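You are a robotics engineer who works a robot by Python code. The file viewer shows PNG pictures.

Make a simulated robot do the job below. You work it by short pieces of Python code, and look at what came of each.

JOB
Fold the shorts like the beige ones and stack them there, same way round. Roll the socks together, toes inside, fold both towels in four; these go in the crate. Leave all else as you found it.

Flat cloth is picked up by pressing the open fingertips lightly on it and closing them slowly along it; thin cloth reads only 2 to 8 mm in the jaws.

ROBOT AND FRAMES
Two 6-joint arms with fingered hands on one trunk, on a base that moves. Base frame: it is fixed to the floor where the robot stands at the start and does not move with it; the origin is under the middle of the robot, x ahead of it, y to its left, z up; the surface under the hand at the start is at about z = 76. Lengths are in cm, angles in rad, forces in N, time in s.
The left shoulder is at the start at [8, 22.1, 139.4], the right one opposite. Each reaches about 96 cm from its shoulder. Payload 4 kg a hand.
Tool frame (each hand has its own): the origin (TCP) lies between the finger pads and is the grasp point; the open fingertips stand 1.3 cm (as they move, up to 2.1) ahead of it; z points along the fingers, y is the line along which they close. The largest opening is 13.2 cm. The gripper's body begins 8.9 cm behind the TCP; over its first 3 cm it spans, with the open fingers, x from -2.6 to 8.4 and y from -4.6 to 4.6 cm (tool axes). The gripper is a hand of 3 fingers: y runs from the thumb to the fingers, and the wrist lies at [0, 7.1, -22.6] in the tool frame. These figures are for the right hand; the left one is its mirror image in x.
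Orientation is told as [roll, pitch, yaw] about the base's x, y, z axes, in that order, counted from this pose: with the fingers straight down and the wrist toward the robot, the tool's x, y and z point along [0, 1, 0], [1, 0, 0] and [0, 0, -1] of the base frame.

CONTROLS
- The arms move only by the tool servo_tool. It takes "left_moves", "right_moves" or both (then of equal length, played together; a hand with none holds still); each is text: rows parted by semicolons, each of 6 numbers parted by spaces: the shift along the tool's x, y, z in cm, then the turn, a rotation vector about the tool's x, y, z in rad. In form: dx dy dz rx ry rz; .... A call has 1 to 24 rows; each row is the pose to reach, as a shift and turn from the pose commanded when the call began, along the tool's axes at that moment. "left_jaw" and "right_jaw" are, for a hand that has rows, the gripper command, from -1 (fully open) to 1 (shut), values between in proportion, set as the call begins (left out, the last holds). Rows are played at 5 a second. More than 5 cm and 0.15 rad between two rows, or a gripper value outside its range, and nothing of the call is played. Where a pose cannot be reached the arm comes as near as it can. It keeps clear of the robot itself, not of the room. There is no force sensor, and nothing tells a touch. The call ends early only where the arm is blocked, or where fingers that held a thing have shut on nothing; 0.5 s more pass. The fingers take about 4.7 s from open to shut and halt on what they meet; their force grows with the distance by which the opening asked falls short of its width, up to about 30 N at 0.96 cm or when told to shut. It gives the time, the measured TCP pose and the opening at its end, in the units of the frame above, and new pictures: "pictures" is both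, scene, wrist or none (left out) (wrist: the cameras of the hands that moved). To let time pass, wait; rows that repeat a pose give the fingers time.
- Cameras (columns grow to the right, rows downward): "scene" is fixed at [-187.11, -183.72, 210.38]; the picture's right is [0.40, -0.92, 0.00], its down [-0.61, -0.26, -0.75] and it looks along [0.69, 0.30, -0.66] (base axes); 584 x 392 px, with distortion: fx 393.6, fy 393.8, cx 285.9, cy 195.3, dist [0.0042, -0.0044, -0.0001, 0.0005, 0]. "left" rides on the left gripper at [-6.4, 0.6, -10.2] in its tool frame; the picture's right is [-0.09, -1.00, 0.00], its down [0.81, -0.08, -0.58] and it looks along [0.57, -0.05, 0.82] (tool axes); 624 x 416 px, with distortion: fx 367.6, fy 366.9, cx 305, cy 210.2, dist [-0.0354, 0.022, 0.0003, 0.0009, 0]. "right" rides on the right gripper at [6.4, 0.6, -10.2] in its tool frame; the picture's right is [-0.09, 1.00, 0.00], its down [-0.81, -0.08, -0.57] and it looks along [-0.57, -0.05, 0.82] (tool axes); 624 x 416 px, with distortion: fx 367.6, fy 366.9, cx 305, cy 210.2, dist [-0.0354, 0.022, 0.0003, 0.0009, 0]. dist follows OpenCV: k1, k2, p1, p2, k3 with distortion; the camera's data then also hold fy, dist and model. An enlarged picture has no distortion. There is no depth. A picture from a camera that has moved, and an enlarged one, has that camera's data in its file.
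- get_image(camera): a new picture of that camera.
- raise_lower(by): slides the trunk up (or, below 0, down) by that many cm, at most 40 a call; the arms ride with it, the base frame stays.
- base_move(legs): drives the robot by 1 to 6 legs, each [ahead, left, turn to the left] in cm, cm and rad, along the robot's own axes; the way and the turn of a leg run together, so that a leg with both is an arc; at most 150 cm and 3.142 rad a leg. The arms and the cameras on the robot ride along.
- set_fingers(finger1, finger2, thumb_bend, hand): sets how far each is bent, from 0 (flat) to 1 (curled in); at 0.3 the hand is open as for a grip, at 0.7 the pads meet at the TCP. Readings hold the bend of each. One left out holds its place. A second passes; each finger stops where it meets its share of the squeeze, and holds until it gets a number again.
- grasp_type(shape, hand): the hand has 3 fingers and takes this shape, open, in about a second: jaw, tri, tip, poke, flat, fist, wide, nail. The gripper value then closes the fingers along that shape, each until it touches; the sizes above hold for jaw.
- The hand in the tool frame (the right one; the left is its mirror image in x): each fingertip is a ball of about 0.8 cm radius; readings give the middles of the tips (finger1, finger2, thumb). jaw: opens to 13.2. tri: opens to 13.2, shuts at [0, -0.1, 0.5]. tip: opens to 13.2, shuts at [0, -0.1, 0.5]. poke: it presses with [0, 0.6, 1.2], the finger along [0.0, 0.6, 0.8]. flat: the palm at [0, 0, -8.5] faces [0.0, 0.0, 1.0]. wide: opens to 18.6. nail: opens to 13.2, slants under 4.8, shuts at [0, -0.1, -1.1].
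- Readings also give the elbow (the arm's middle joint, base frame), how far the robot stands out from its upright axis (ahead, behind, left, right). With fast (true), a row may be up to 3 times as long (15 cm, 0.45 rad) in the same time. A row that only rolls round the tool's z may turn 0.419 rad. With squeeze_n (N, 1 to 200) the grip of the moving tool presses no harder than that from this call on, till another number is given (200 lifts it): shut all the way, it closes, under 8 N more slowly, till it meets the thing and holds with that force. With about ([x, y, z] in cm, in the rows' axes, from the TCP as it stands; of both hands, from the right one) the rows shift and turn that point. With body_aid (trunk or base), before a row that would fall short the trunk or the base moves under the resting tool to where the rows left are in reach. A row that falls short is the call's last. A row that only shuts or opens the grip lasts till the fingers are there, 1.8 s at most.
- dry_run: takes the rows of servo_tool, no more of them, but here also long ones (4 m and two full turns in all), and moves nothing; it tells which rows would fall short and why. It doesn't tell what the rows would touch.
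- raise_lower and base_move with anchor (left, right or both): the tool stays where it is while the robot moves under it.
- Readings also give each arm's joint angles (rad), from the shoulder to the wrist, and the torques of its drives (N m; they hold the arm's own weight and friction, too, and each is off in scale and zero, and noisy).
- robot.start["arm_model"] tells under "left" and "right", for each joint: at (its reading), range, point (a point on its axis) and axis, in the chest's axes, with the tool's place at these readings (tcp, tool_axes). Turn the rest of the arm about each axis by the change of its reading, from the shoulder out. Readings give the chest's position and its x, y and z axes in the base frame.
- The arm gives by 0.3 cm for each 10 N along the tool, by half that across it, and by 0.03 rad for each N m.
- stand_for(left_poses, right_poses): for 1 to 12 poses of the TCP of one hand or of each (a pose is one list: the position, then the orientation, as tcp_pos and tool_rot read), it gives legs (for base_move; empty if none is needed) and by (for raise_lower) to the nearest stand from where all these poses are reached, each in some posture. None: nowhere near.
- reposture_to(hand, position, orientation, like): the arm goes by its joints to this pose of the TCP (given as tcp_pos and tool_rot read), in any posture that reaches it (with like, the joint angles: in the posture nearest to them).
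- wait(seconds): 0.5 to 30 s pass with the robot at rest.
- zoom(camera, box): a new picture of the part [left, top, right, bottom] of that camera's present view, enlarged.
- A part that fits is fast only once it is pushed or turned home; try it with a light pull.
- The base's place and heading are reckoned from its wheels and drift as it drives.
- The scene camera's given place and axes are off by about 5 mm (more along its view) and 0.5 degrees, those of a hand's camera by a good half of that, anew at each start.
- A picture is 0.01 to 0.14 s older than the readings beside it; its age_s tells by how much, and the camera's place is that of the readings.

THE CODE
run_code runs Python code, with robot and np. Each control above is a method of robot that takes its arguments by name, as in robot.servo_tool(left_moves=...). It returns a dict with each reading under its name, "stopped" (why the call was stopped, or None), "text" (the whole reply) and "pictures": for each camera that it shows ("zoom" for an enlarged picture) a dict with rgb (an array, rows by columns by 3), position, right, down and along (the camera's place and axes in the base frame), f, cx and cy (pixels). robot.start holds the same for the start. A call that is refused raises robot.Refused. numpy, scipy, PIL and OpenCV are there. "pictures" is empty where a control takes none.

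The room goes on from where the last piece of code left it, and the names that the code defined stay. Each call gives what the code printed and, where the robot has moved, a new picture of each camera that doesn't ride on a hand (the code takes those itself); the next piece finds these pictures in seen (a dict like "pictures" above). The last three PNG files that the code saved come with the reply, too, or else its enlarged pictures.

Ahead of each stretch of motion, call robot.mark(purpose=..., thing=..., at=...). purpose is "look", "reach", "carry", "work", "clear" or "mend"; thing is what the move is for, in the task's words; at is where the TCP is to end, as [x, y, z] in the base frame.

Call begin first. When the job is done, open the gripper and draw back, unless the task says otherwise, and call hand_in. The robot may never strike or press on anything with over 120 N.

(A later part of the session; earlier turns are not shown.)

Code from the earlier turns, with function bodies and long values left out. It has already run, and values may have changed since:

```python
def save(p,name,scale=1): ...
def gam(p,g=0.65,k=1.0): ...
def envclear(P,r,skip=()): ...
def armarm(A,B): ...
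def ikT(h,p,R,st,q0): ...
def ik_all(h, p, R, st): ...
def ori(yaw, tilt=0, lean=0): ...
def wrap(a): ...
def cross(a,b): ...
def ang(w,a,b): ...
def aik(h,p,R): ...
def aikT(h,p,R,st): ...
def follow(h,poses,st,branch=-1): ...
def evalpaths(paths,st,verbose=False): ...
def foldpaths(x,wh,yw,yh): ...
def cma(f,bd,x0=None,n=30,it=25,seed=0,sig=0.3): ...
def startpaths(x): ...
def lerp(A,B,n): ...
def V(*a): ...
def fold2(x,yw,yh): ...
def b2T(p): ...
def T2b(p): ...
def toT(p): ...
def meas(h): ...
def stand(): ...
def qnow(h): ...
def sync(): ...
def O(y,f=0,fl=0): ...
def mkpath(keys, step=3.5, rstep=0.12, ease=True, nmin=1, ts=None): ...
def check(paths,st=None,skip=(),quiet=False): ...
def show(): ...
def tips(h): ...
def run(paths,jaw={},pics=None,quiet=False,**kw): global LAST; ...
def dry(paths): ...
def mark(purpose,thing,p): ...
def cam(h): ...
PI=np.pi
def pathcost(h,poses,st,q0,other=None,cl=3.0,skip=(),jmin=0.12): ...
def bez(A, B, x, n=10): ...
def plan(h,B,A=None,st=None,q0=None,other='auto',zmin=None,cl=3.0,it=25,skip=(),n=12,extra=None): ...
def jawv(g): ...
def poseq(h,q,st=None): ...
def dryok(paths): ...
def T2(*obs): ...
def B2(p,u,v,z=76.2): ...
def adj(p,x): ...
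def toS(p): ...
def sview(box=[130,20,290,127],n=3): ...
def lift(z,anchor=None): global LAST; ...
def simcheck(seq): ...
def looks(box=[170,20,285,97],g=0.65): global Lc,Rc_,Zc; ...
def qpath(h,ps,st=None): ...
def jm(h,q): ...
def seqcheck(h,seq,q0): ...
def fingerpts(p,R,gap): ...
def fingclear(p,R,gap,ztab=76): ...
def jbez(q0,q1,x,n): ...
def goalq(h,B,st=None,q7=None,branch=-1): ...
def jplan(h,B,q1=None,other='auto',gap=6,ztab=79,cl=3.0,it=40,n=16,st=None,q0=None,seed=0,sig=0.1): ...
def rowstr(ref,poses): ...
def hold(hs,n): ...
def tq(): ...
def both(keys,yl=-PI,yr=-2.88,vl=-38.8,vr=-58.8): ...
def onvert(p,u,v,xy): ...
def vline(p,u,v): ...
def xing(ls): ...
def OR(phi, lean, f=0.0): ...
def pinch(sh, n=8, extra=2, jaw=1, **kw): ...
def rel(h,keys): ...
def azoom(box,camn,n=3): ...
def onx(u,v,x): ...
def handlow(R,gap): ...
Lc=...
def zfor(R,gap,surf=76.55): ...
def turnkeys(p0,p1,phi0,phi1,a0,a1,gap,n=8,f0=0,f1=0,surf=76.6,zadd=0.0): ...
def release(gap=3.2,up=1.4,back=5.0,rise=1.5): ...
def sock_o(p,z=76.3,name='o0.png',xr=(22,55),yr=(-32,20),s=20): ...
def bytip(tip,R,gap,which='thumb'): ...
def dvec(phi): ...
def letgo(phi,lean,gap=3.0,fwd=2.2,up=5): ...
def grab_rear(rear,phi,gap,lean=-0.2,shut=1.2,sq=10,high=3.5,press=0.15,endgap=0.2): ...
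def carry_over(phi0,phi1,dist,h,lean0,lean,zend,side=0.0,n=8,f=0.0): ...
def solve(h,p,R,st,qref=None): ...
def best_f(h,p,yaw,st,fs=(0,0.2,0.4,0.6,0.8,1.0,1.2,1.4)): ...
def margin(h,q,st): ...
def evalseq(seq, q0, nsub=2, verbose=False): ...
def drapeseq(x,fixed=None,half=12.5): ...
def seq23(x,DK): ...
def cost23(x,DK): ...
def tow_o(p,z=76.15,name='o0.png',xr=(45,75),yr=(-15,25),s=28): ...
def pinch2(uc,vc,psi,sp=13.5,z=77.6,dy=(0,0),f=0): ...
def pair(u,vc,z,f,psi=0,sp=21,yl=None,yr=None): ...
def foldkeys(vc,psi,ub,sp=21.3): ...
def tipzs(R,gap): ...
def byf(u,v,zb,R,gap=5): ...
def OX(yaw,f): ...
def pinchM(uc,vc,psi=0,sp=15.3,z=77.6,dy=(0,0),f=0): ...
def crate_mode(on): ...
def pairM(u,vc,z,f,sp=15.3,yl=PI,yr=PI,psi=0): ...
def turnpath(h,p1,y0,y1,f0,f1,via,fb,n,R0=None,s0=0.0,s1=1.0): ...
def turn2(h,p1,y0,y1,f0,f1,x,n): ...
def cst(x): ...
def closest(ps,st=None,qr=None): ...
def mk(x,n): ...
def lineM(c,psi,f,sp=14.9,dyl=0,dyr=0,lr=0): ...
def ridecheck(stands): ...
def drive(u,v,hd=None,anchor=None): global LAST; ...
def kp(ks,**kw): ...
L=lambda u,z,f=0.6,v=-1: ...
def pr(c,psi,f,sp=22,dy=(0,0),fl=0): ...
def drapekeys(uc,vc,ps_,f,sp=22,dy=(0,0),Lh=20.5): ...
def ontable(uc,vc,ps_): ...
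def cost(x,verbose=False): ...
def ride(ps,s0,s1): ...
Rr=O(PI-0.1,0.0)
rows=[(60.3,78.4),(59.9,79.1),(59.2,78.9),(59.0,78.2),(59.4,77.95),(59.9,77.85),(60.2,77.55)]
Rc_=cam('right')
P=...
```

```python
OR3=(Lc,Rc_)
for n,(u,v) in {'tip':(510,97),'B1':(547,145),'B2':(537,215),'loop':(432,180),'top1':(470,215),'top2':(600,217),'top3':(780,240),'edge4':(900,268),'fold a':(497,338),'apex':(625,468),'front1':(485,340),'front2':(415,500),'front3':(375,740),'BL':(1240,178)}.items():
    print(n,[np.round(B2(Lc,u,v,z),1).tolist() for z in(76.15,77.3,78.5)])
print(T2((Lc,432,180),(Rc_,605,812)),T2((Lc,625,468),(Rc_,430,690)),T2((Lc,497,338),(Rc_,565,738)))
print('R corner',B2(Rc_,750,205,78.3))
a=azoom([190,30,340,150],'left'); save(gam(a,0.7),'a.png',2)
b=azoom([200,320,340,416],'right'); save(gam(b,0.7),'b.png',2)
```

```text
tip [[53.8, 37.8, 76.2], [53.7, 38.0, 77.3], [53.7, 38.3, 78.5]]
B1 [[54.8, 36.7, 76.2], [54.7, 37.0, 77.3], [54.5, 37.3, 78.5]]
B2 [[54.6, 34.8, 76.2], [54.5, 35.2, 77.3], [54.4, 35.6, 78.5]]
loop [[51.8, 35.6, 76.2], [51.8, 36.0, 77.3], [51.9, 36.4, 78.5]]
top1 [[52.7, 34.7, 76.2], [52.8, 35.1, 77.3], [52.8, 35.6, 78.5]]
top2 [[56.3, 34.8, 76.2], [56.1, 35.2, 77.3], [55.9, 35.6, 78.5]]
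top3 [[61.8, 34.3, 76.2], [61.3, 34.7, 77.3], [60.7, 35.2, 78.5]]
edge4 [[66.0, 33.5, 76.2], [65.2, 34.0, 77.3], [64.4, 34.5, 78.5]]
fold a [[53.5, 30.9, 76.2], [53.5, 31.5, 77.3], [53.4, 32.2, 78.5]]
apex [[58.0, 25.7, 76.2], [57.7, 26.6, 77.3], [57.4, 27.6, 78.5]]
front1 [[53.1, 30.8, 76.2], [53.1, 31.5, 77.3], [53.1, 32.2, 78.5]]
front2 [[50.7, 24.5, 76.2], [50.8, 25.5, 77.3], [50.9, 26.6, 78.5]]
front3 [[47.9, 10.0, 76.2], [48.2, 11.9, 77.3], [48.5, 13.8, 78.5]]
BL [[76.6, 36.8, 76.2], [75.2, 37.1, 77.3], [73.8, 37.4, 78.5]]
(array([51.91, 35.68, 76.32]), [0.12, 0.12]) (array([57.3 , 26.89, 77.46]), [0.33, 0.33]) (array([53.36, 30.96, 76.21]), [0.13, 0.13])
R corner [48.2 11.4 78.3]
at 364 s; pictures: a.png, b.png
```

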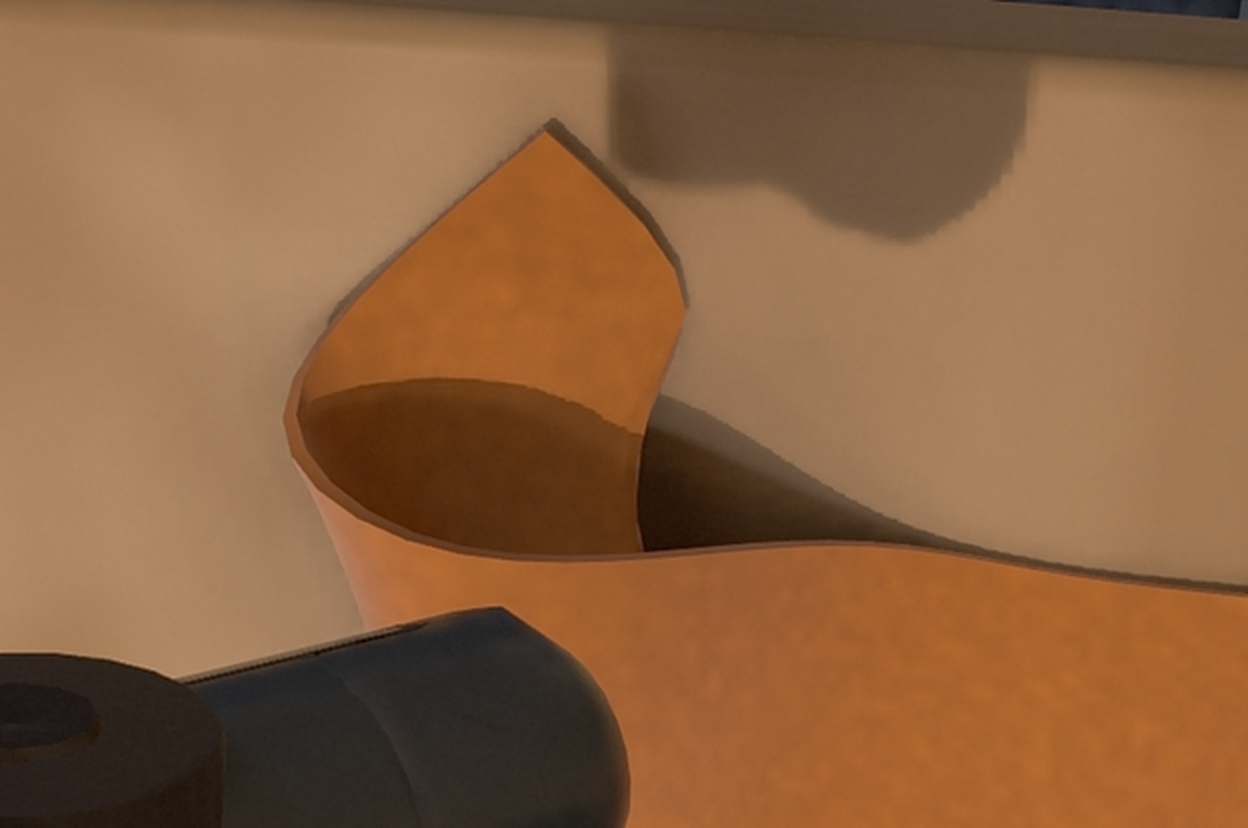

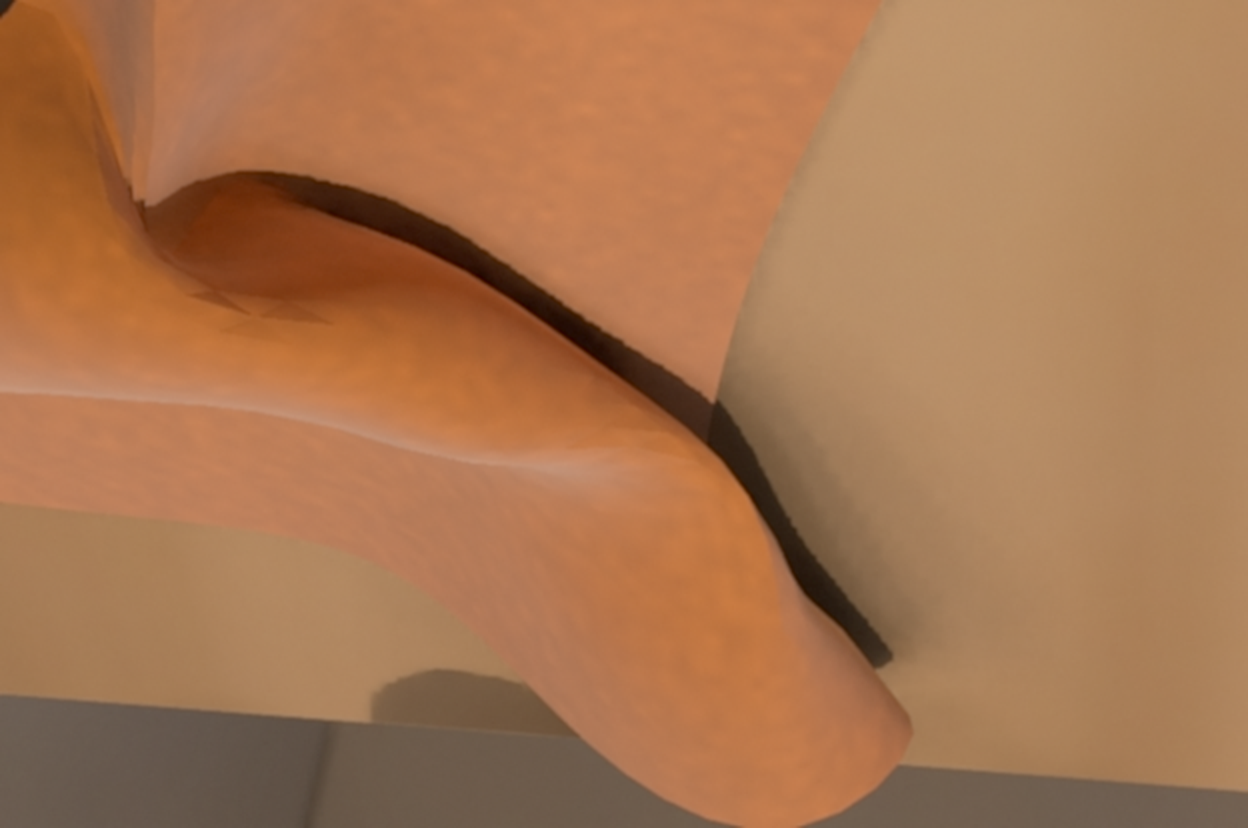

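```python
Rl=O(PI-0.05,0.0)
P=mkpath({'left':[(V(59.8,33.3,81),O(PI-0.03,0.05)),(V(61.3,32.7,78.6),Rl),(V(61.4,32.7,77.5),Rl)]},step=1.8,nmin=5); check(P)
st=stand()
for p,f in[((65,32.8,84),0.15),((68,32.8,78.5),0.25),((68,32.8,78.5),0.1)]:
    q=solve('left',p,O(PI-0.05,f),st,qnow('left')); print(None if q is None else np.round(q,2))
if dryok(P):
    mark('reach','orange towel',P['left'][-1][0]); run(P,jaw={'left':jawv(3.3)})
print(np.round(tips('left'),2))
Lc=cam('left'); save(gam(Lc,0.7),'l.png',2)
```

```text
n 7 {'left': "jm 0.46@2 env (8.4, ('lampA', 0))@0 dq 0.12 qend [0.07, 0.61, 0.9, 0.4, -0.92, 2.5]"} armarm 3.6@6
[ 0.07  0.61  1.06  0.45 -0.94  2.51]
[ 0.06  0.68  0.74  0.67 -0.65  2.26]
[ 0.04  0.83  0.51  0.54 -0.68  2.36]
left [61.55 32.71 77.64] err [0.15 0.01 0.14] [-0.    -0.009  0.005] gap 3.38 tipsZ [76.33 76.31 76.53]
right [50.45 13.74 80.39] err [-0.05 -0.06 -0.11] [-0.002 -0.003 -0.002] gap 0.0 tipsZ [78.96 79.06 79.22]
stand [  2.044 -16.051   0.38  134.04 ] t 365.8 stopped None
[[59.11 34.06 77.13]
 [59.12 31.6  77.11]
 [63.97 32.66 77.33]]
at 366 s; pictures: scene, l.png
```

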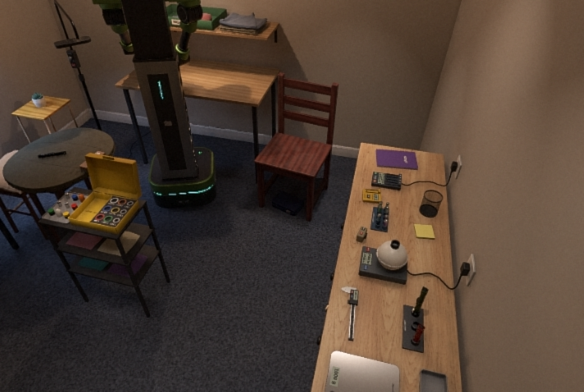

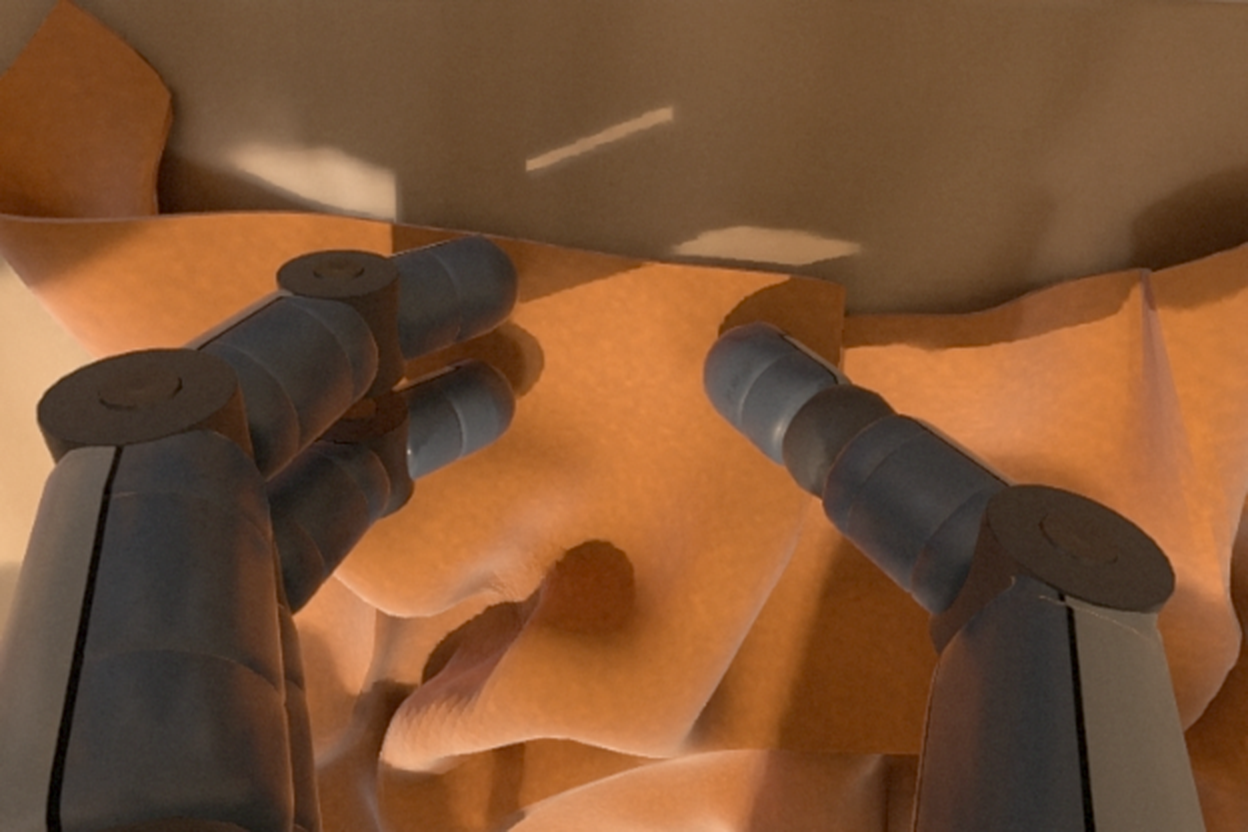

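```python
show()
P={'left':[(V(61.4,32.7,77.35),Rl)]*5}
mark('work','orange towel',P['left'][-1][0]); run(P,jaw={'left':0.97},squeeze_n=12,quiet=True)
P=mkpath({'left':[(V(61.8,32.7,81),O(PI-0.05,0.05)),(V(64.3,32.8,84.5),O(PI-0.05,0.15))]},step=1.5,nmin=5); check(P)
if dryok(P):
    mark('work','orange towel',P['left'][-1][0]); run(P)
looks([110,0,235,100],0.7)
```

```text
left [61.55 32.71 77.64] err [0.15 0.01 0.14] [-0.    -0.009  0.005] gap 3.38 tipsZ [76.33 76.31 76.53]
right [50.45 13.74 80.39] err [-0.05 -0.06 -0.11] [-0.002 -0.003 -0.002] gap 0.0 tipsZ [78.96 79.06 79.22]
stand [  2.044 -16.051   0.38  134.04 ] t 365.8 stopped None
n 6 {'left': "jm 0.48@3 env (8.4, ('lampA', 0))@0 dq 0.06 qend [0.08, 0.59, 1.11, 0.45, -0.97, 2.52]"} armarm 3.7@0
left [64.36 32.82 84.42] err [ 0.06  0.02 -0.08] [ 0.001 -0.     0.   ] gap 0.0 tipsZ [83.15 83.09 83.44]
right [50.54 13.76 80.35] err [ 0.04 -0.04 -0.15] [-0.002 -0.003 -0.002] gap 0.0 tipsZ [78.92 79.02 79.18]
stand [  2.132 -16.004   0.38  134.03 ] t 370.0 stopped None
at 370 s; pictures: scene, l.png, r.png, z.png
```

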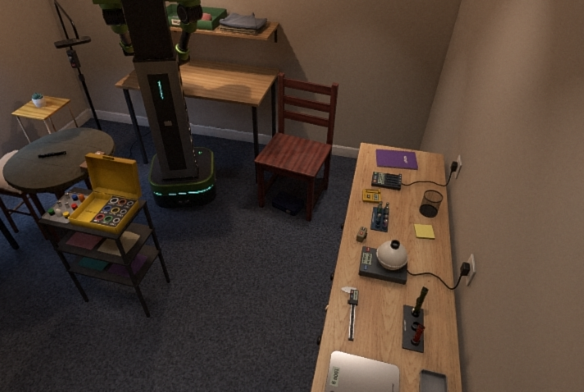

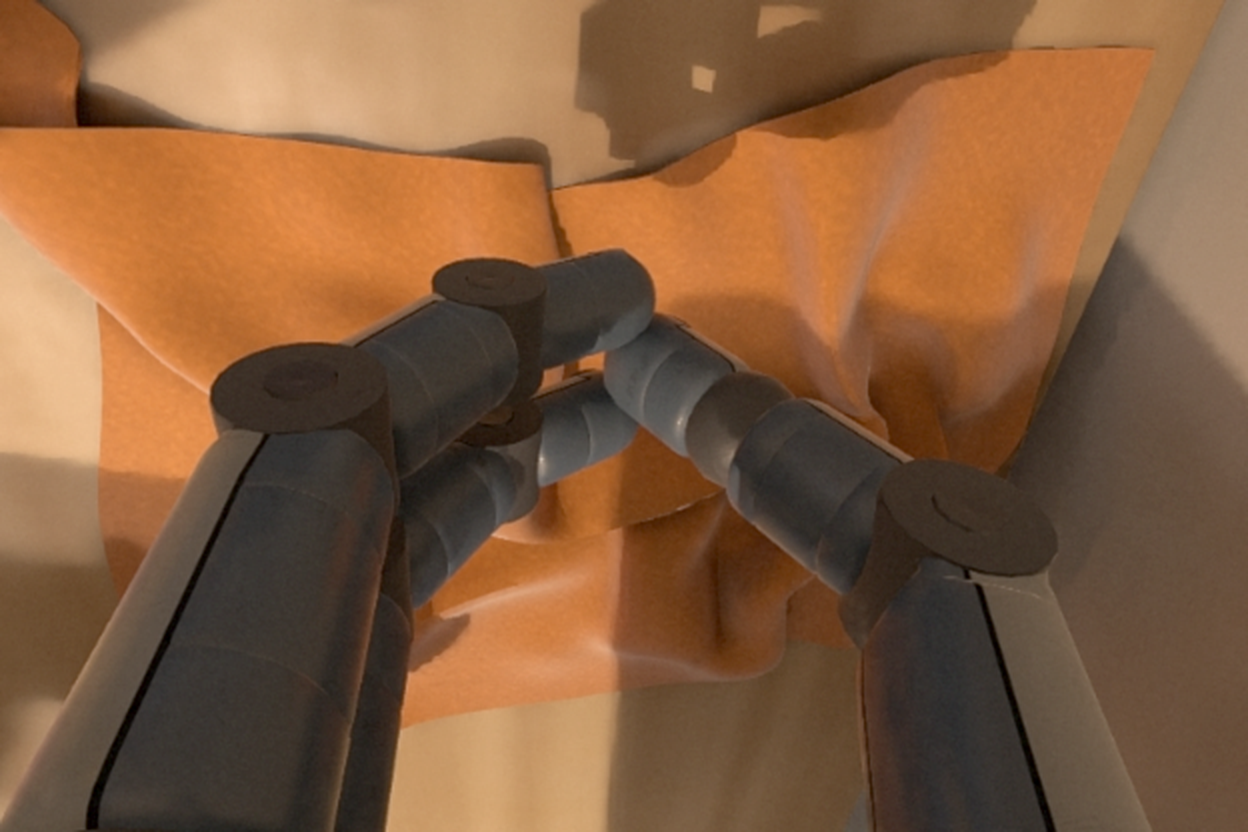

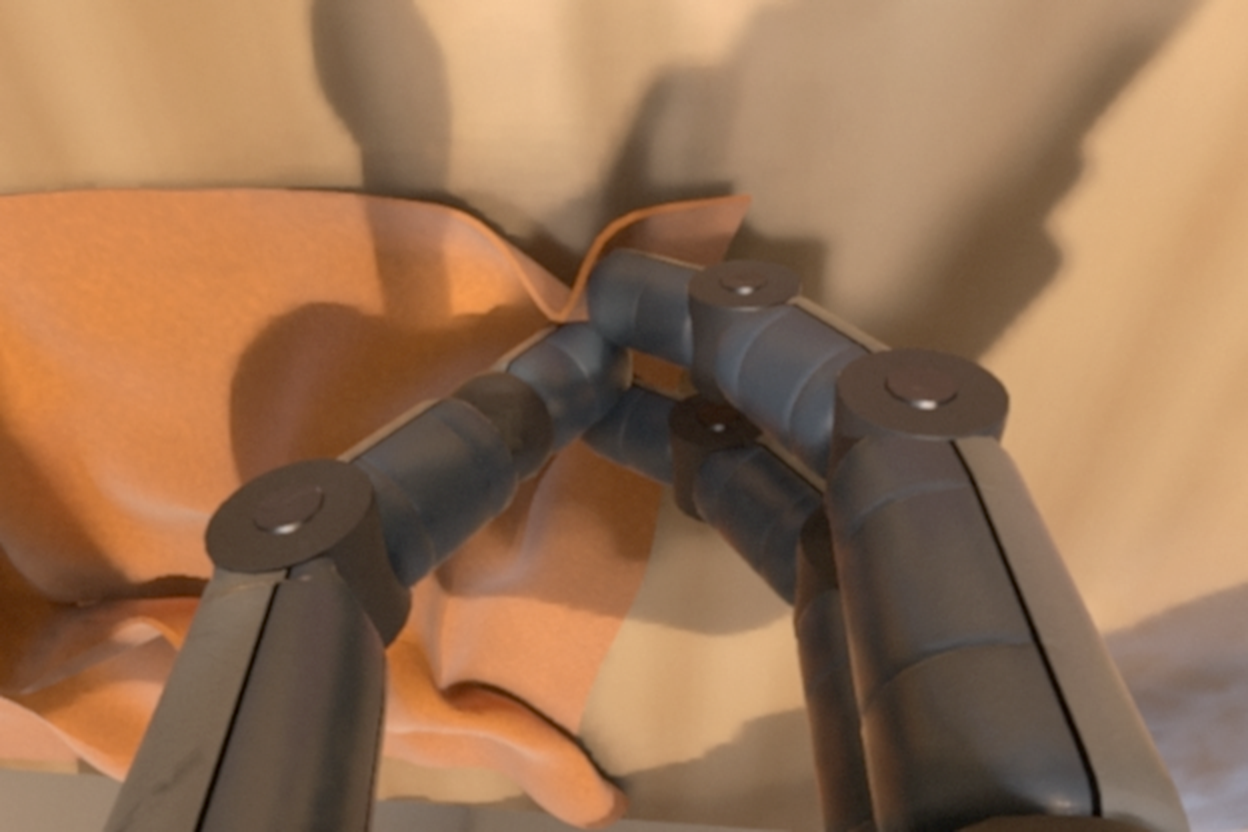

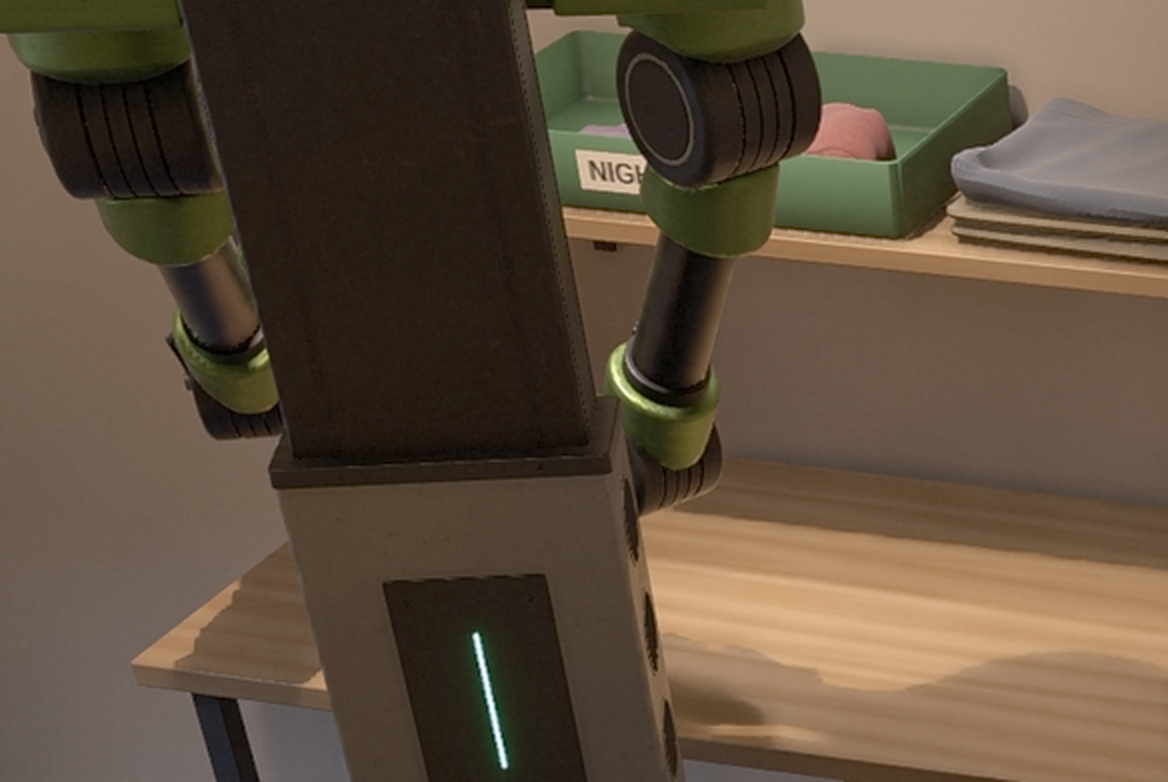

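```python
for n,(u,v) in {'B1':(80,42),'B2':(77,125),'top2':(250,133),'fold2':(542,166),'lower':(552,190),'e':(660,172),'front':(97,302),'BL':(1153,50)}.items():
    print(n,[np.round(B2(Lc,u,v,z),1).tolist() for z in(76.15,76.8,77.5)])
tow_o(Lc,76.5,'o0.png',(48,80),(14,42),30)
a=azoom([215,50,335,130],'left'); save(gam(a,0.7),'a.png',2)
```

```text
B1 [[54.2, 36.6, 76.2], [54.5, 36.7, 76.8], [54.8, 36.8, 77.5]]
B2 [[53.6, 34.9, 76.2], [53.9, 35.1, 76.8], [54.3, 35.3, 77.5]]
top2 [[57.2, 34.8, 76.2], [57.4, 34.9, 76.8], [57.6, 35.1, 77.5]]
fold2 [[63.8, 34.0, 76.2], [63.8, 34.2, 76.8], [63.7, 34.4, 77.5]]
lower [[64.1, 33.4, 76.2], [64.0, 33.6, 76.8], [64.0, 33.8, 77.5]]
e [[66.8, 33.8, 76.2], [66.7, 34.0, 76.8], [66.5, 34.2, 77.5]]
front [[52.6, 30.7, 76.2], [53.0, 31.0, 76.8], [53.3, 31.3, 77.5]]
BL [[79.4, 36.9, 76.2], [78.8, 37.0, 76.8], [78.2, 37.1, 77.5]]
at 370 s; pictures: o0.png, a.png
```

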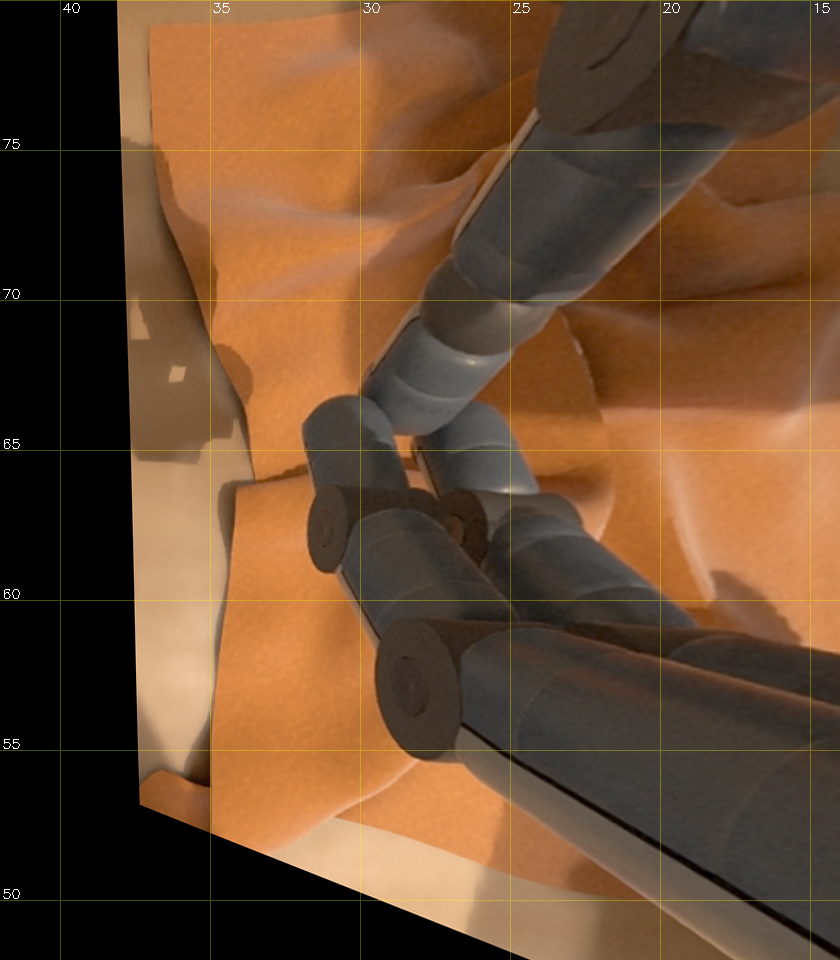

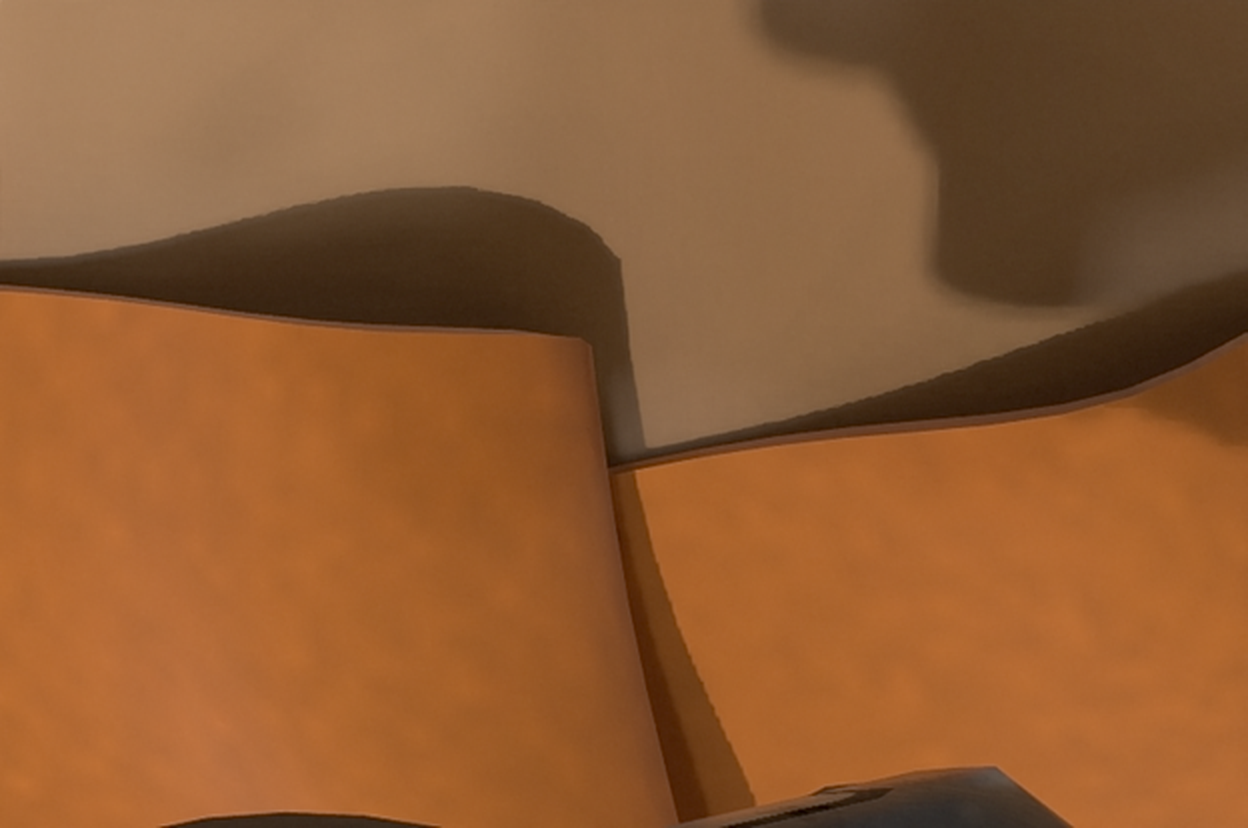

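```python
P=mkpath({'left':[(V(62.8,32.4,82),O(PI-0.03,0.05)),(V(62.2,32.3,79.3),O(PI,0)),(V(62.1,32.3,77.3),O(PI,0))]},step=1.0,nmin=9); check(P)
if dryok(P):
    mark('mend','orange towel',P['left'][-1][0]); run(P,jaw={'left':jawv(5.2)})
print(np.round(tips('left'),2))
P={'left':[(V(62.1,32.3,77.3),O(PI,0))]*5}
mark('work','orange towel',P['left'][-1][0]); run(P,jaw={'left':0.97},squeeze_n=12)
print(np.round(tips('left'),2))
Lc=cam('left'); save(gam(Lc,0.7),'l.png',2)
```

```text
n 9 {'left': "jm 0.41@5 env (8.2, ('shelf', 12))@2 dq 0.04 qend [0.05, 0.63, 0.87, 0.36, -0.88, 2.57]"} armarm 2.9@8
left [62.25 32.3  77.57] err [ 0.15 -0.    0.27] [-0.002 -0.005 -0.001] gap 5.15 tipsZ [76.26 76.16 76.38]
right [50.49 13.72 80.38] err [-0.01 -0.08 -0.12] [-0.002 -0.003 -0.002] gap 0.0 tipsZ [78.95 79.05 79.21]
stand [  2.06  -16.074   0.38  134.04 ] t 372.1 stopped None
[[58.83 33.5  77.06]
 [58.92 31.11 76.96]
 [65.66 32.27 77.18]]
left [62.23 32.33 77.57] err [0.13 0.03 0.27] [-0.    -0.003 -0.001] gap 0.03 tipsZ [76.28 76.14 76.44]
right [50.51 13.72 80.37] err [ 0.01 -0.08 -0.13] [-0.002 -0.003 -0.002] gap 0.0 tipsZ [78.94 79.04 79.2 ]
stand [  2.041 -16.071   0.38  134.03 ] t 375.6 stopped None
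[[60.97 33.52 77.08]
 [61.   31.09 76.94]
 [62.7  32.28 77.24]]
at 376 s; pictures: scene, l.png
```

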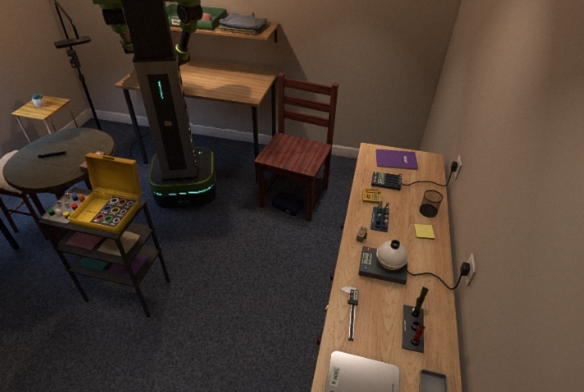

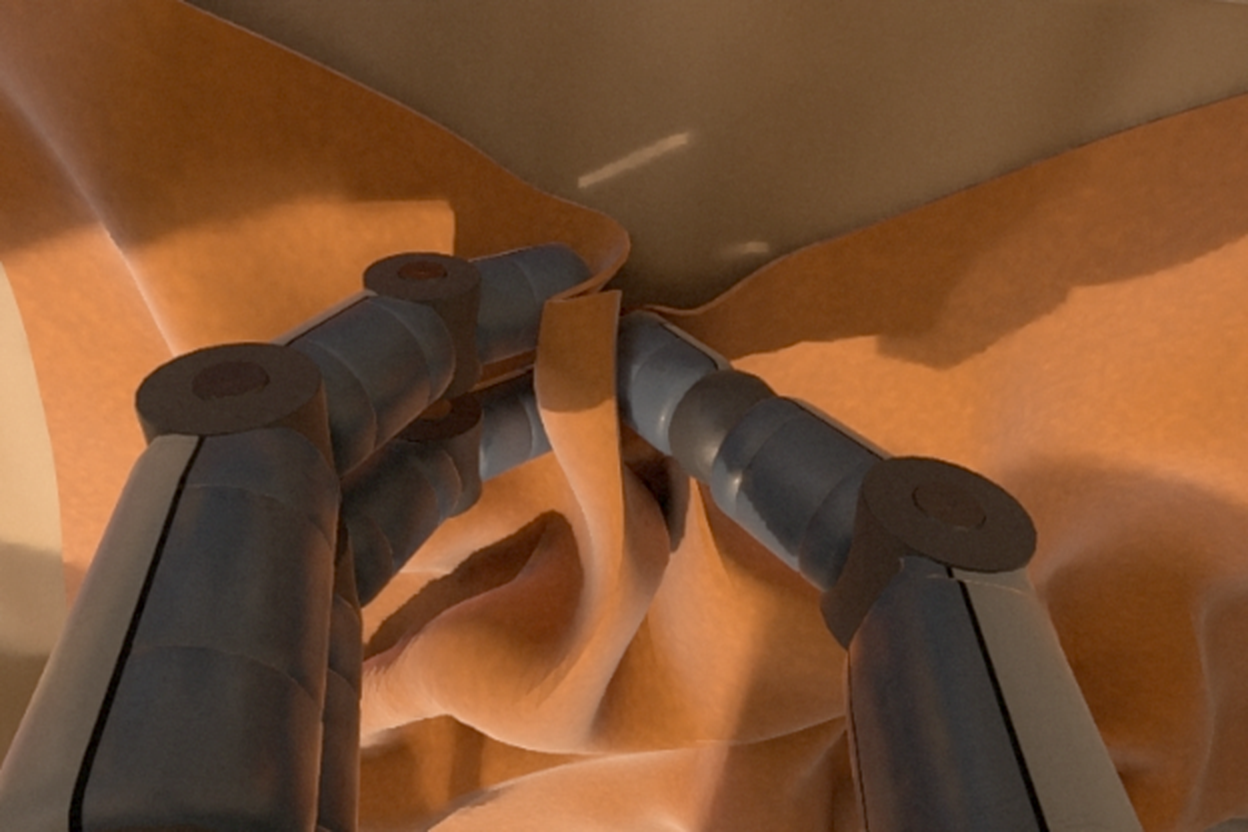

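```python
Rc_=cam('right'); save(gam(Rc_,0.7),'r.png',2)
b=azoom([200,300,370,416],'right'); save(gam(b,0.7),'b.png',2)
print(np.round(B2(Lc,180,0,76.2),1),np.round(B2(Lc,0,260,76.2),1),np.round(B2(Lc,60,560,76.2),1))
```

```text
[55.8 37.2 76.2] [51.8 33.  76.2] [50.4 25.7 76.2]
at 376 s; pictures: r.png, b.png
```

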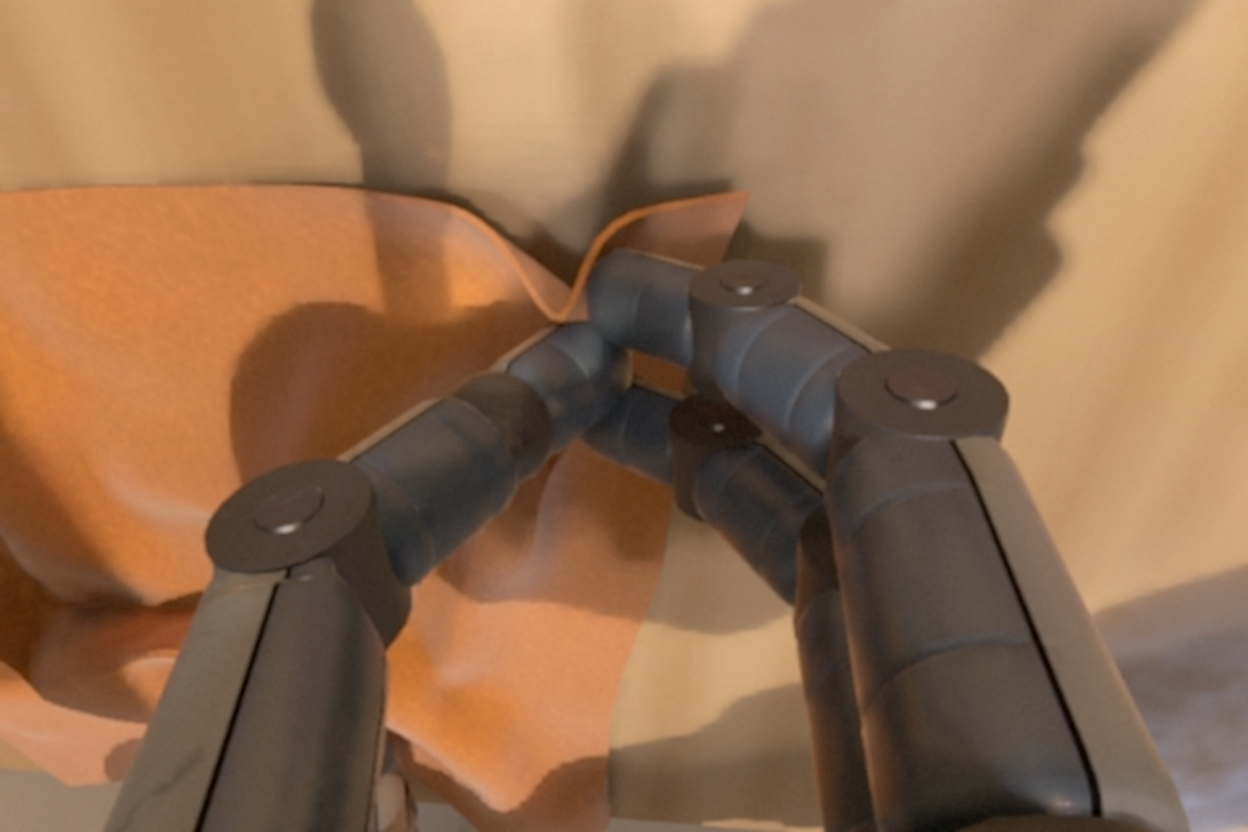

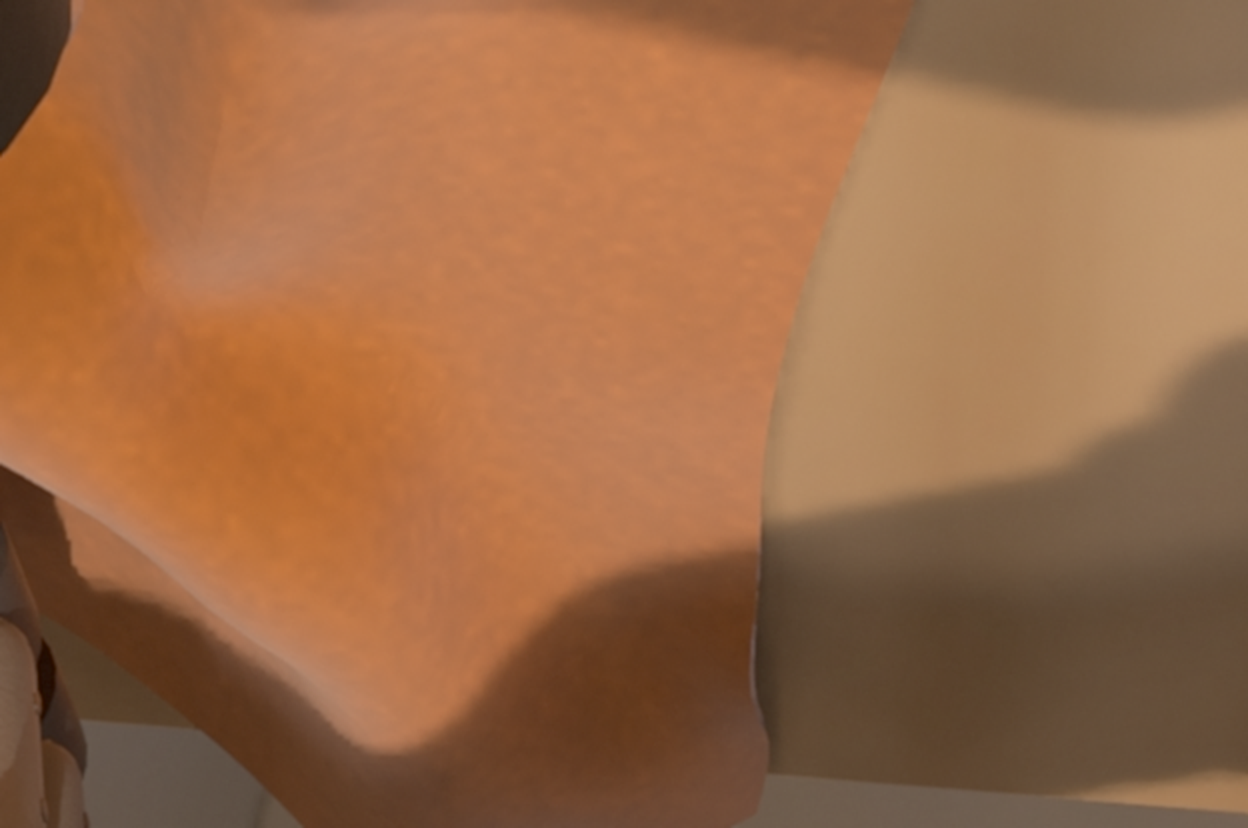

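```python
ks={'left':[(V(62.4,31.3,78.6),O(PI,0.03)),(V(62.8,27.3,78.8),O(PI+0.05,0.05))],
    'right':[(V(50.4,12.7,80.2),O(PI+0.05,0.1)),(V(50.0,8.0,79.6),O(PI,0.05))]}
P=mkpath(ks,step=1.3,nmin=5); check(P); print(closest({h:P[h][-1] for h in P},None,{h:qnow(h) for h in P})[0])
```

```text
n 5 {'left': "jm 0.25@4 env (6.4, ('shelf', 12))@4 dq 0.05 qend [-0.03, 0.53, 1.06, 0.26, -0.89, 2.75]", 'right': "jm 0.63@4 env (7.2, ('shelf', 14))@4 dq 0.04 qend [-0.67, 0.27, 1.49, -0.64, -1.38, -2.09]"} armarm 3.5@0
[((9, 14), np.float64(5.2)), ((10, 14), np.float64(5.3)), ((8, 14), np.float64(6.2)), ((11, 14), np.float64(6.5))]
at 376 s; pictures: none, as the robot has not moved
```

```python
if dryok(P):
    mark('work','orange towel',P['left'][-1][0]); run(P)
looks([110,0,235,100],0.7)
```

```text
left [62.88 27.29 78.74] err [ 0.08 -0.01 -0.06] [-0.003  0.001 -0.003] gap 0.0 tipsZ [77.38 77.26 77.63]
right [50.04  7.94 79.49] err [ 0.04 -0.06 -0.11] [-0.003  0.003  0.001] gap 0.0 tipsZ [78.09 78.17 78.3 ]
stand [  2.121 -16.073   0.38  134.03 ] t 377.1 stopped None
at 377 s; pictures: scene, l.png, r.png, z.png
```

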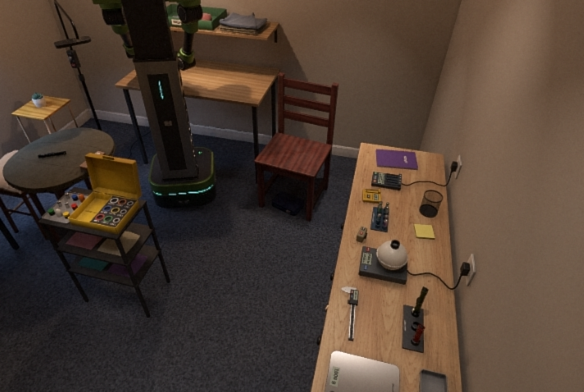

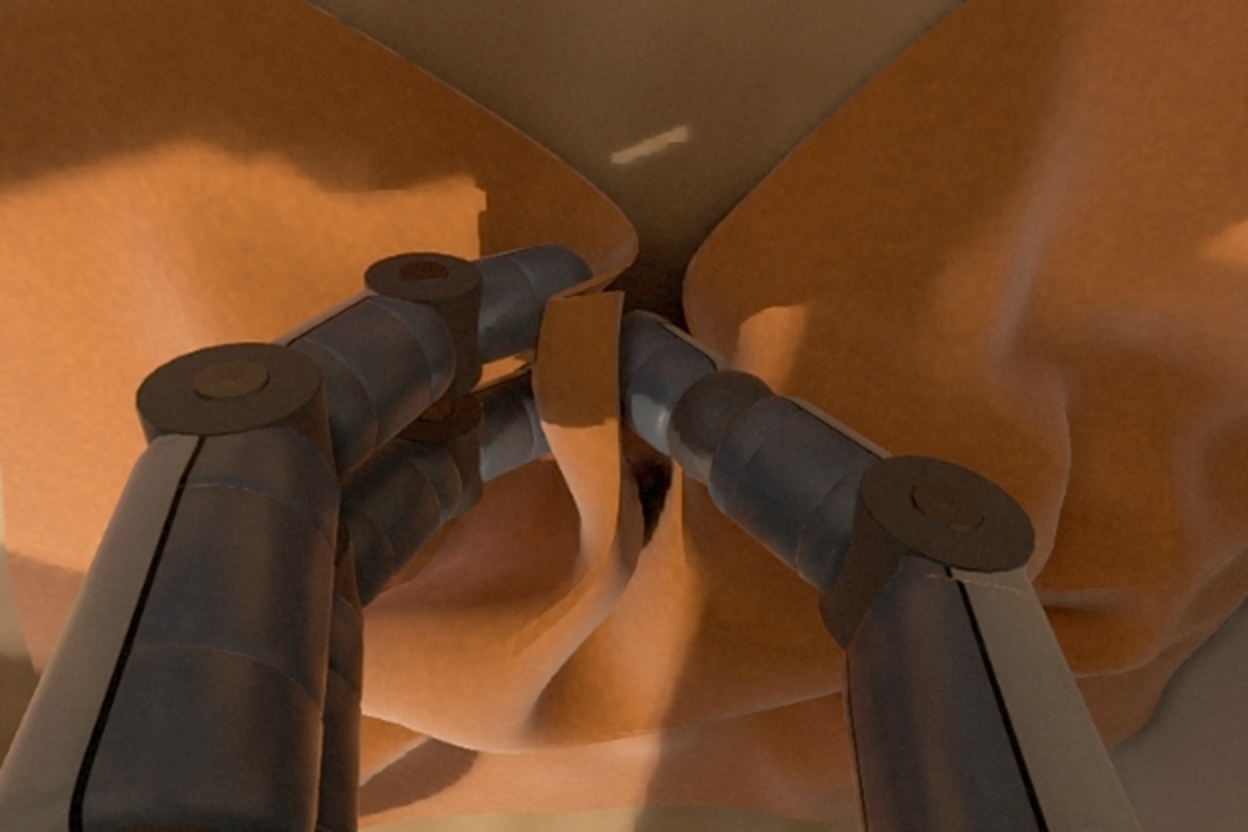

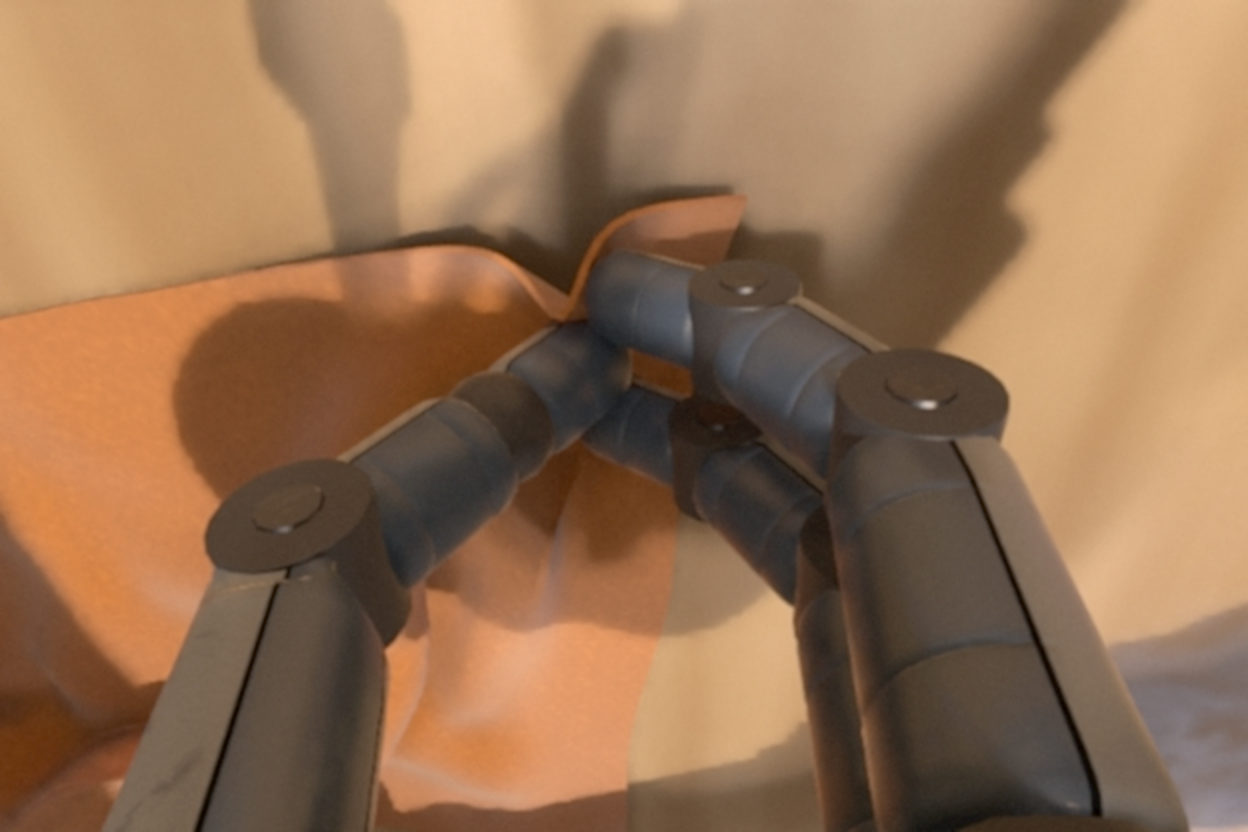

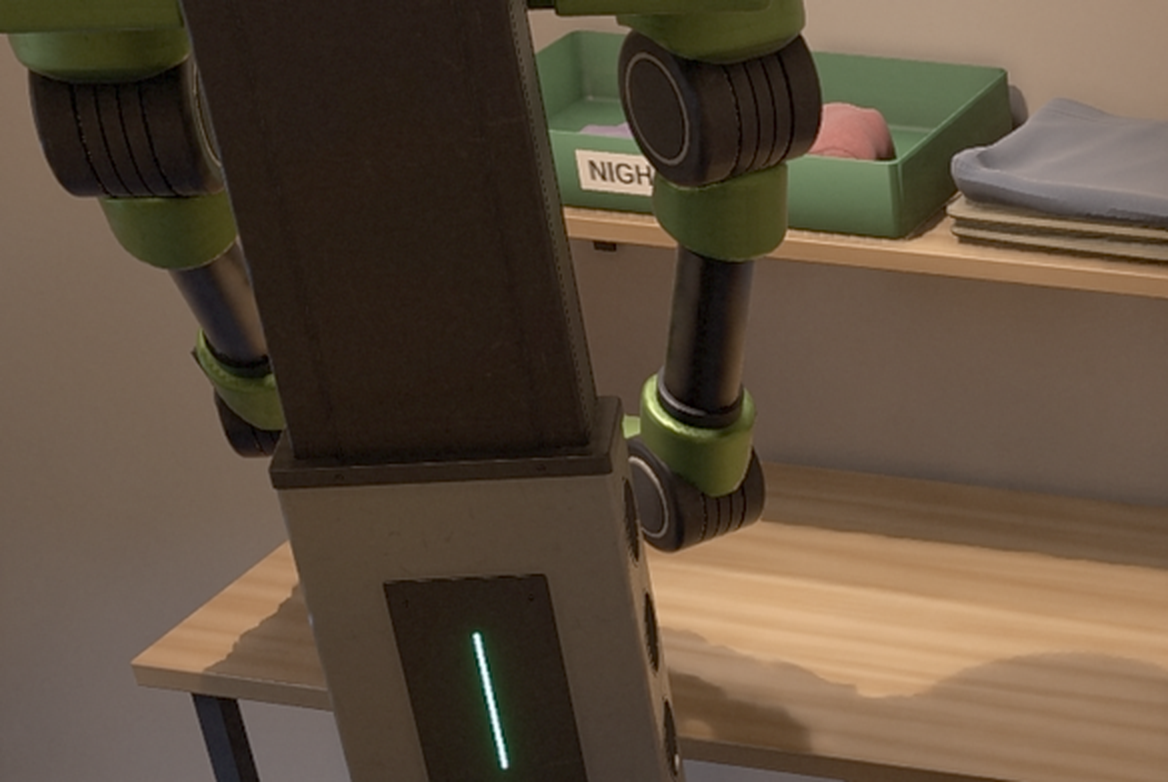

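```python
print([np.round(B2(p,u,v,76.2),1).tolist() for p,u,v in[(Lc,305,0),(Lc,500,118),(Lc,0,460),(Lc,35,670),(Rc_,628,800),(Rc_,645,680)]])
P=mkpath({'left':[(V(62.8,27.3,79.1),O(PI+0.05,0.05)),(V(62.5,27.8,81.5),O(PI+0.03,0.05)),(V(59,31,84),O(PI-0.1,0.05)),(V(55,33.5,82.5),O(PI-0.2,0.03))]},step=1.8,nmin=10,ts=[0.3,0.5,0.75,1]); check(P)
if dryok(P):
    mark('reach','orange towel',P['left'][-1][0]); run(P,jaw={'left':jawv(2.8)})
looks([110,0,235,100],0.7); OR4=(Lc,Rc_)
tow_o(Lc,76.15,'z.png',(46,66),(22,42),40)
```

```text
[[57.7, 31.9, 76.2], [60.7, 30.6, 76.2], [50.5, 22.4, 76.2], [49.0, 14.9, 76.2], [51.3, 27.3, 76.2], [50.3, 20.4, 76.2]]
n 14 {'left': "jm 0.25@3 env (5.4, ('shelf', 13))@6 dq 0.07 qend [0.16, 0.43, 1.34, 0.49, -1.23, 2.36]"} armarm 5.2@0
left [55.05 33.49 82.42] err [ 0.05 -0.01 -0.08] [ 0.001 -0.002 -0.   ] gap 2.78 tipsZ [81.05 81.   81.38]
right [50.07  7.97 79.47] err [ 0.07 -0.03 -0.13] [-0.005  0.003  0.001] gap 0.0 tipsZ [78.07 78.15 78.28]
stand [  2.107 -16.031   0.38  134.03 ] t 381.3 stopped None
at 381 s; pictures: scene, l.png, r.png, z.png
```

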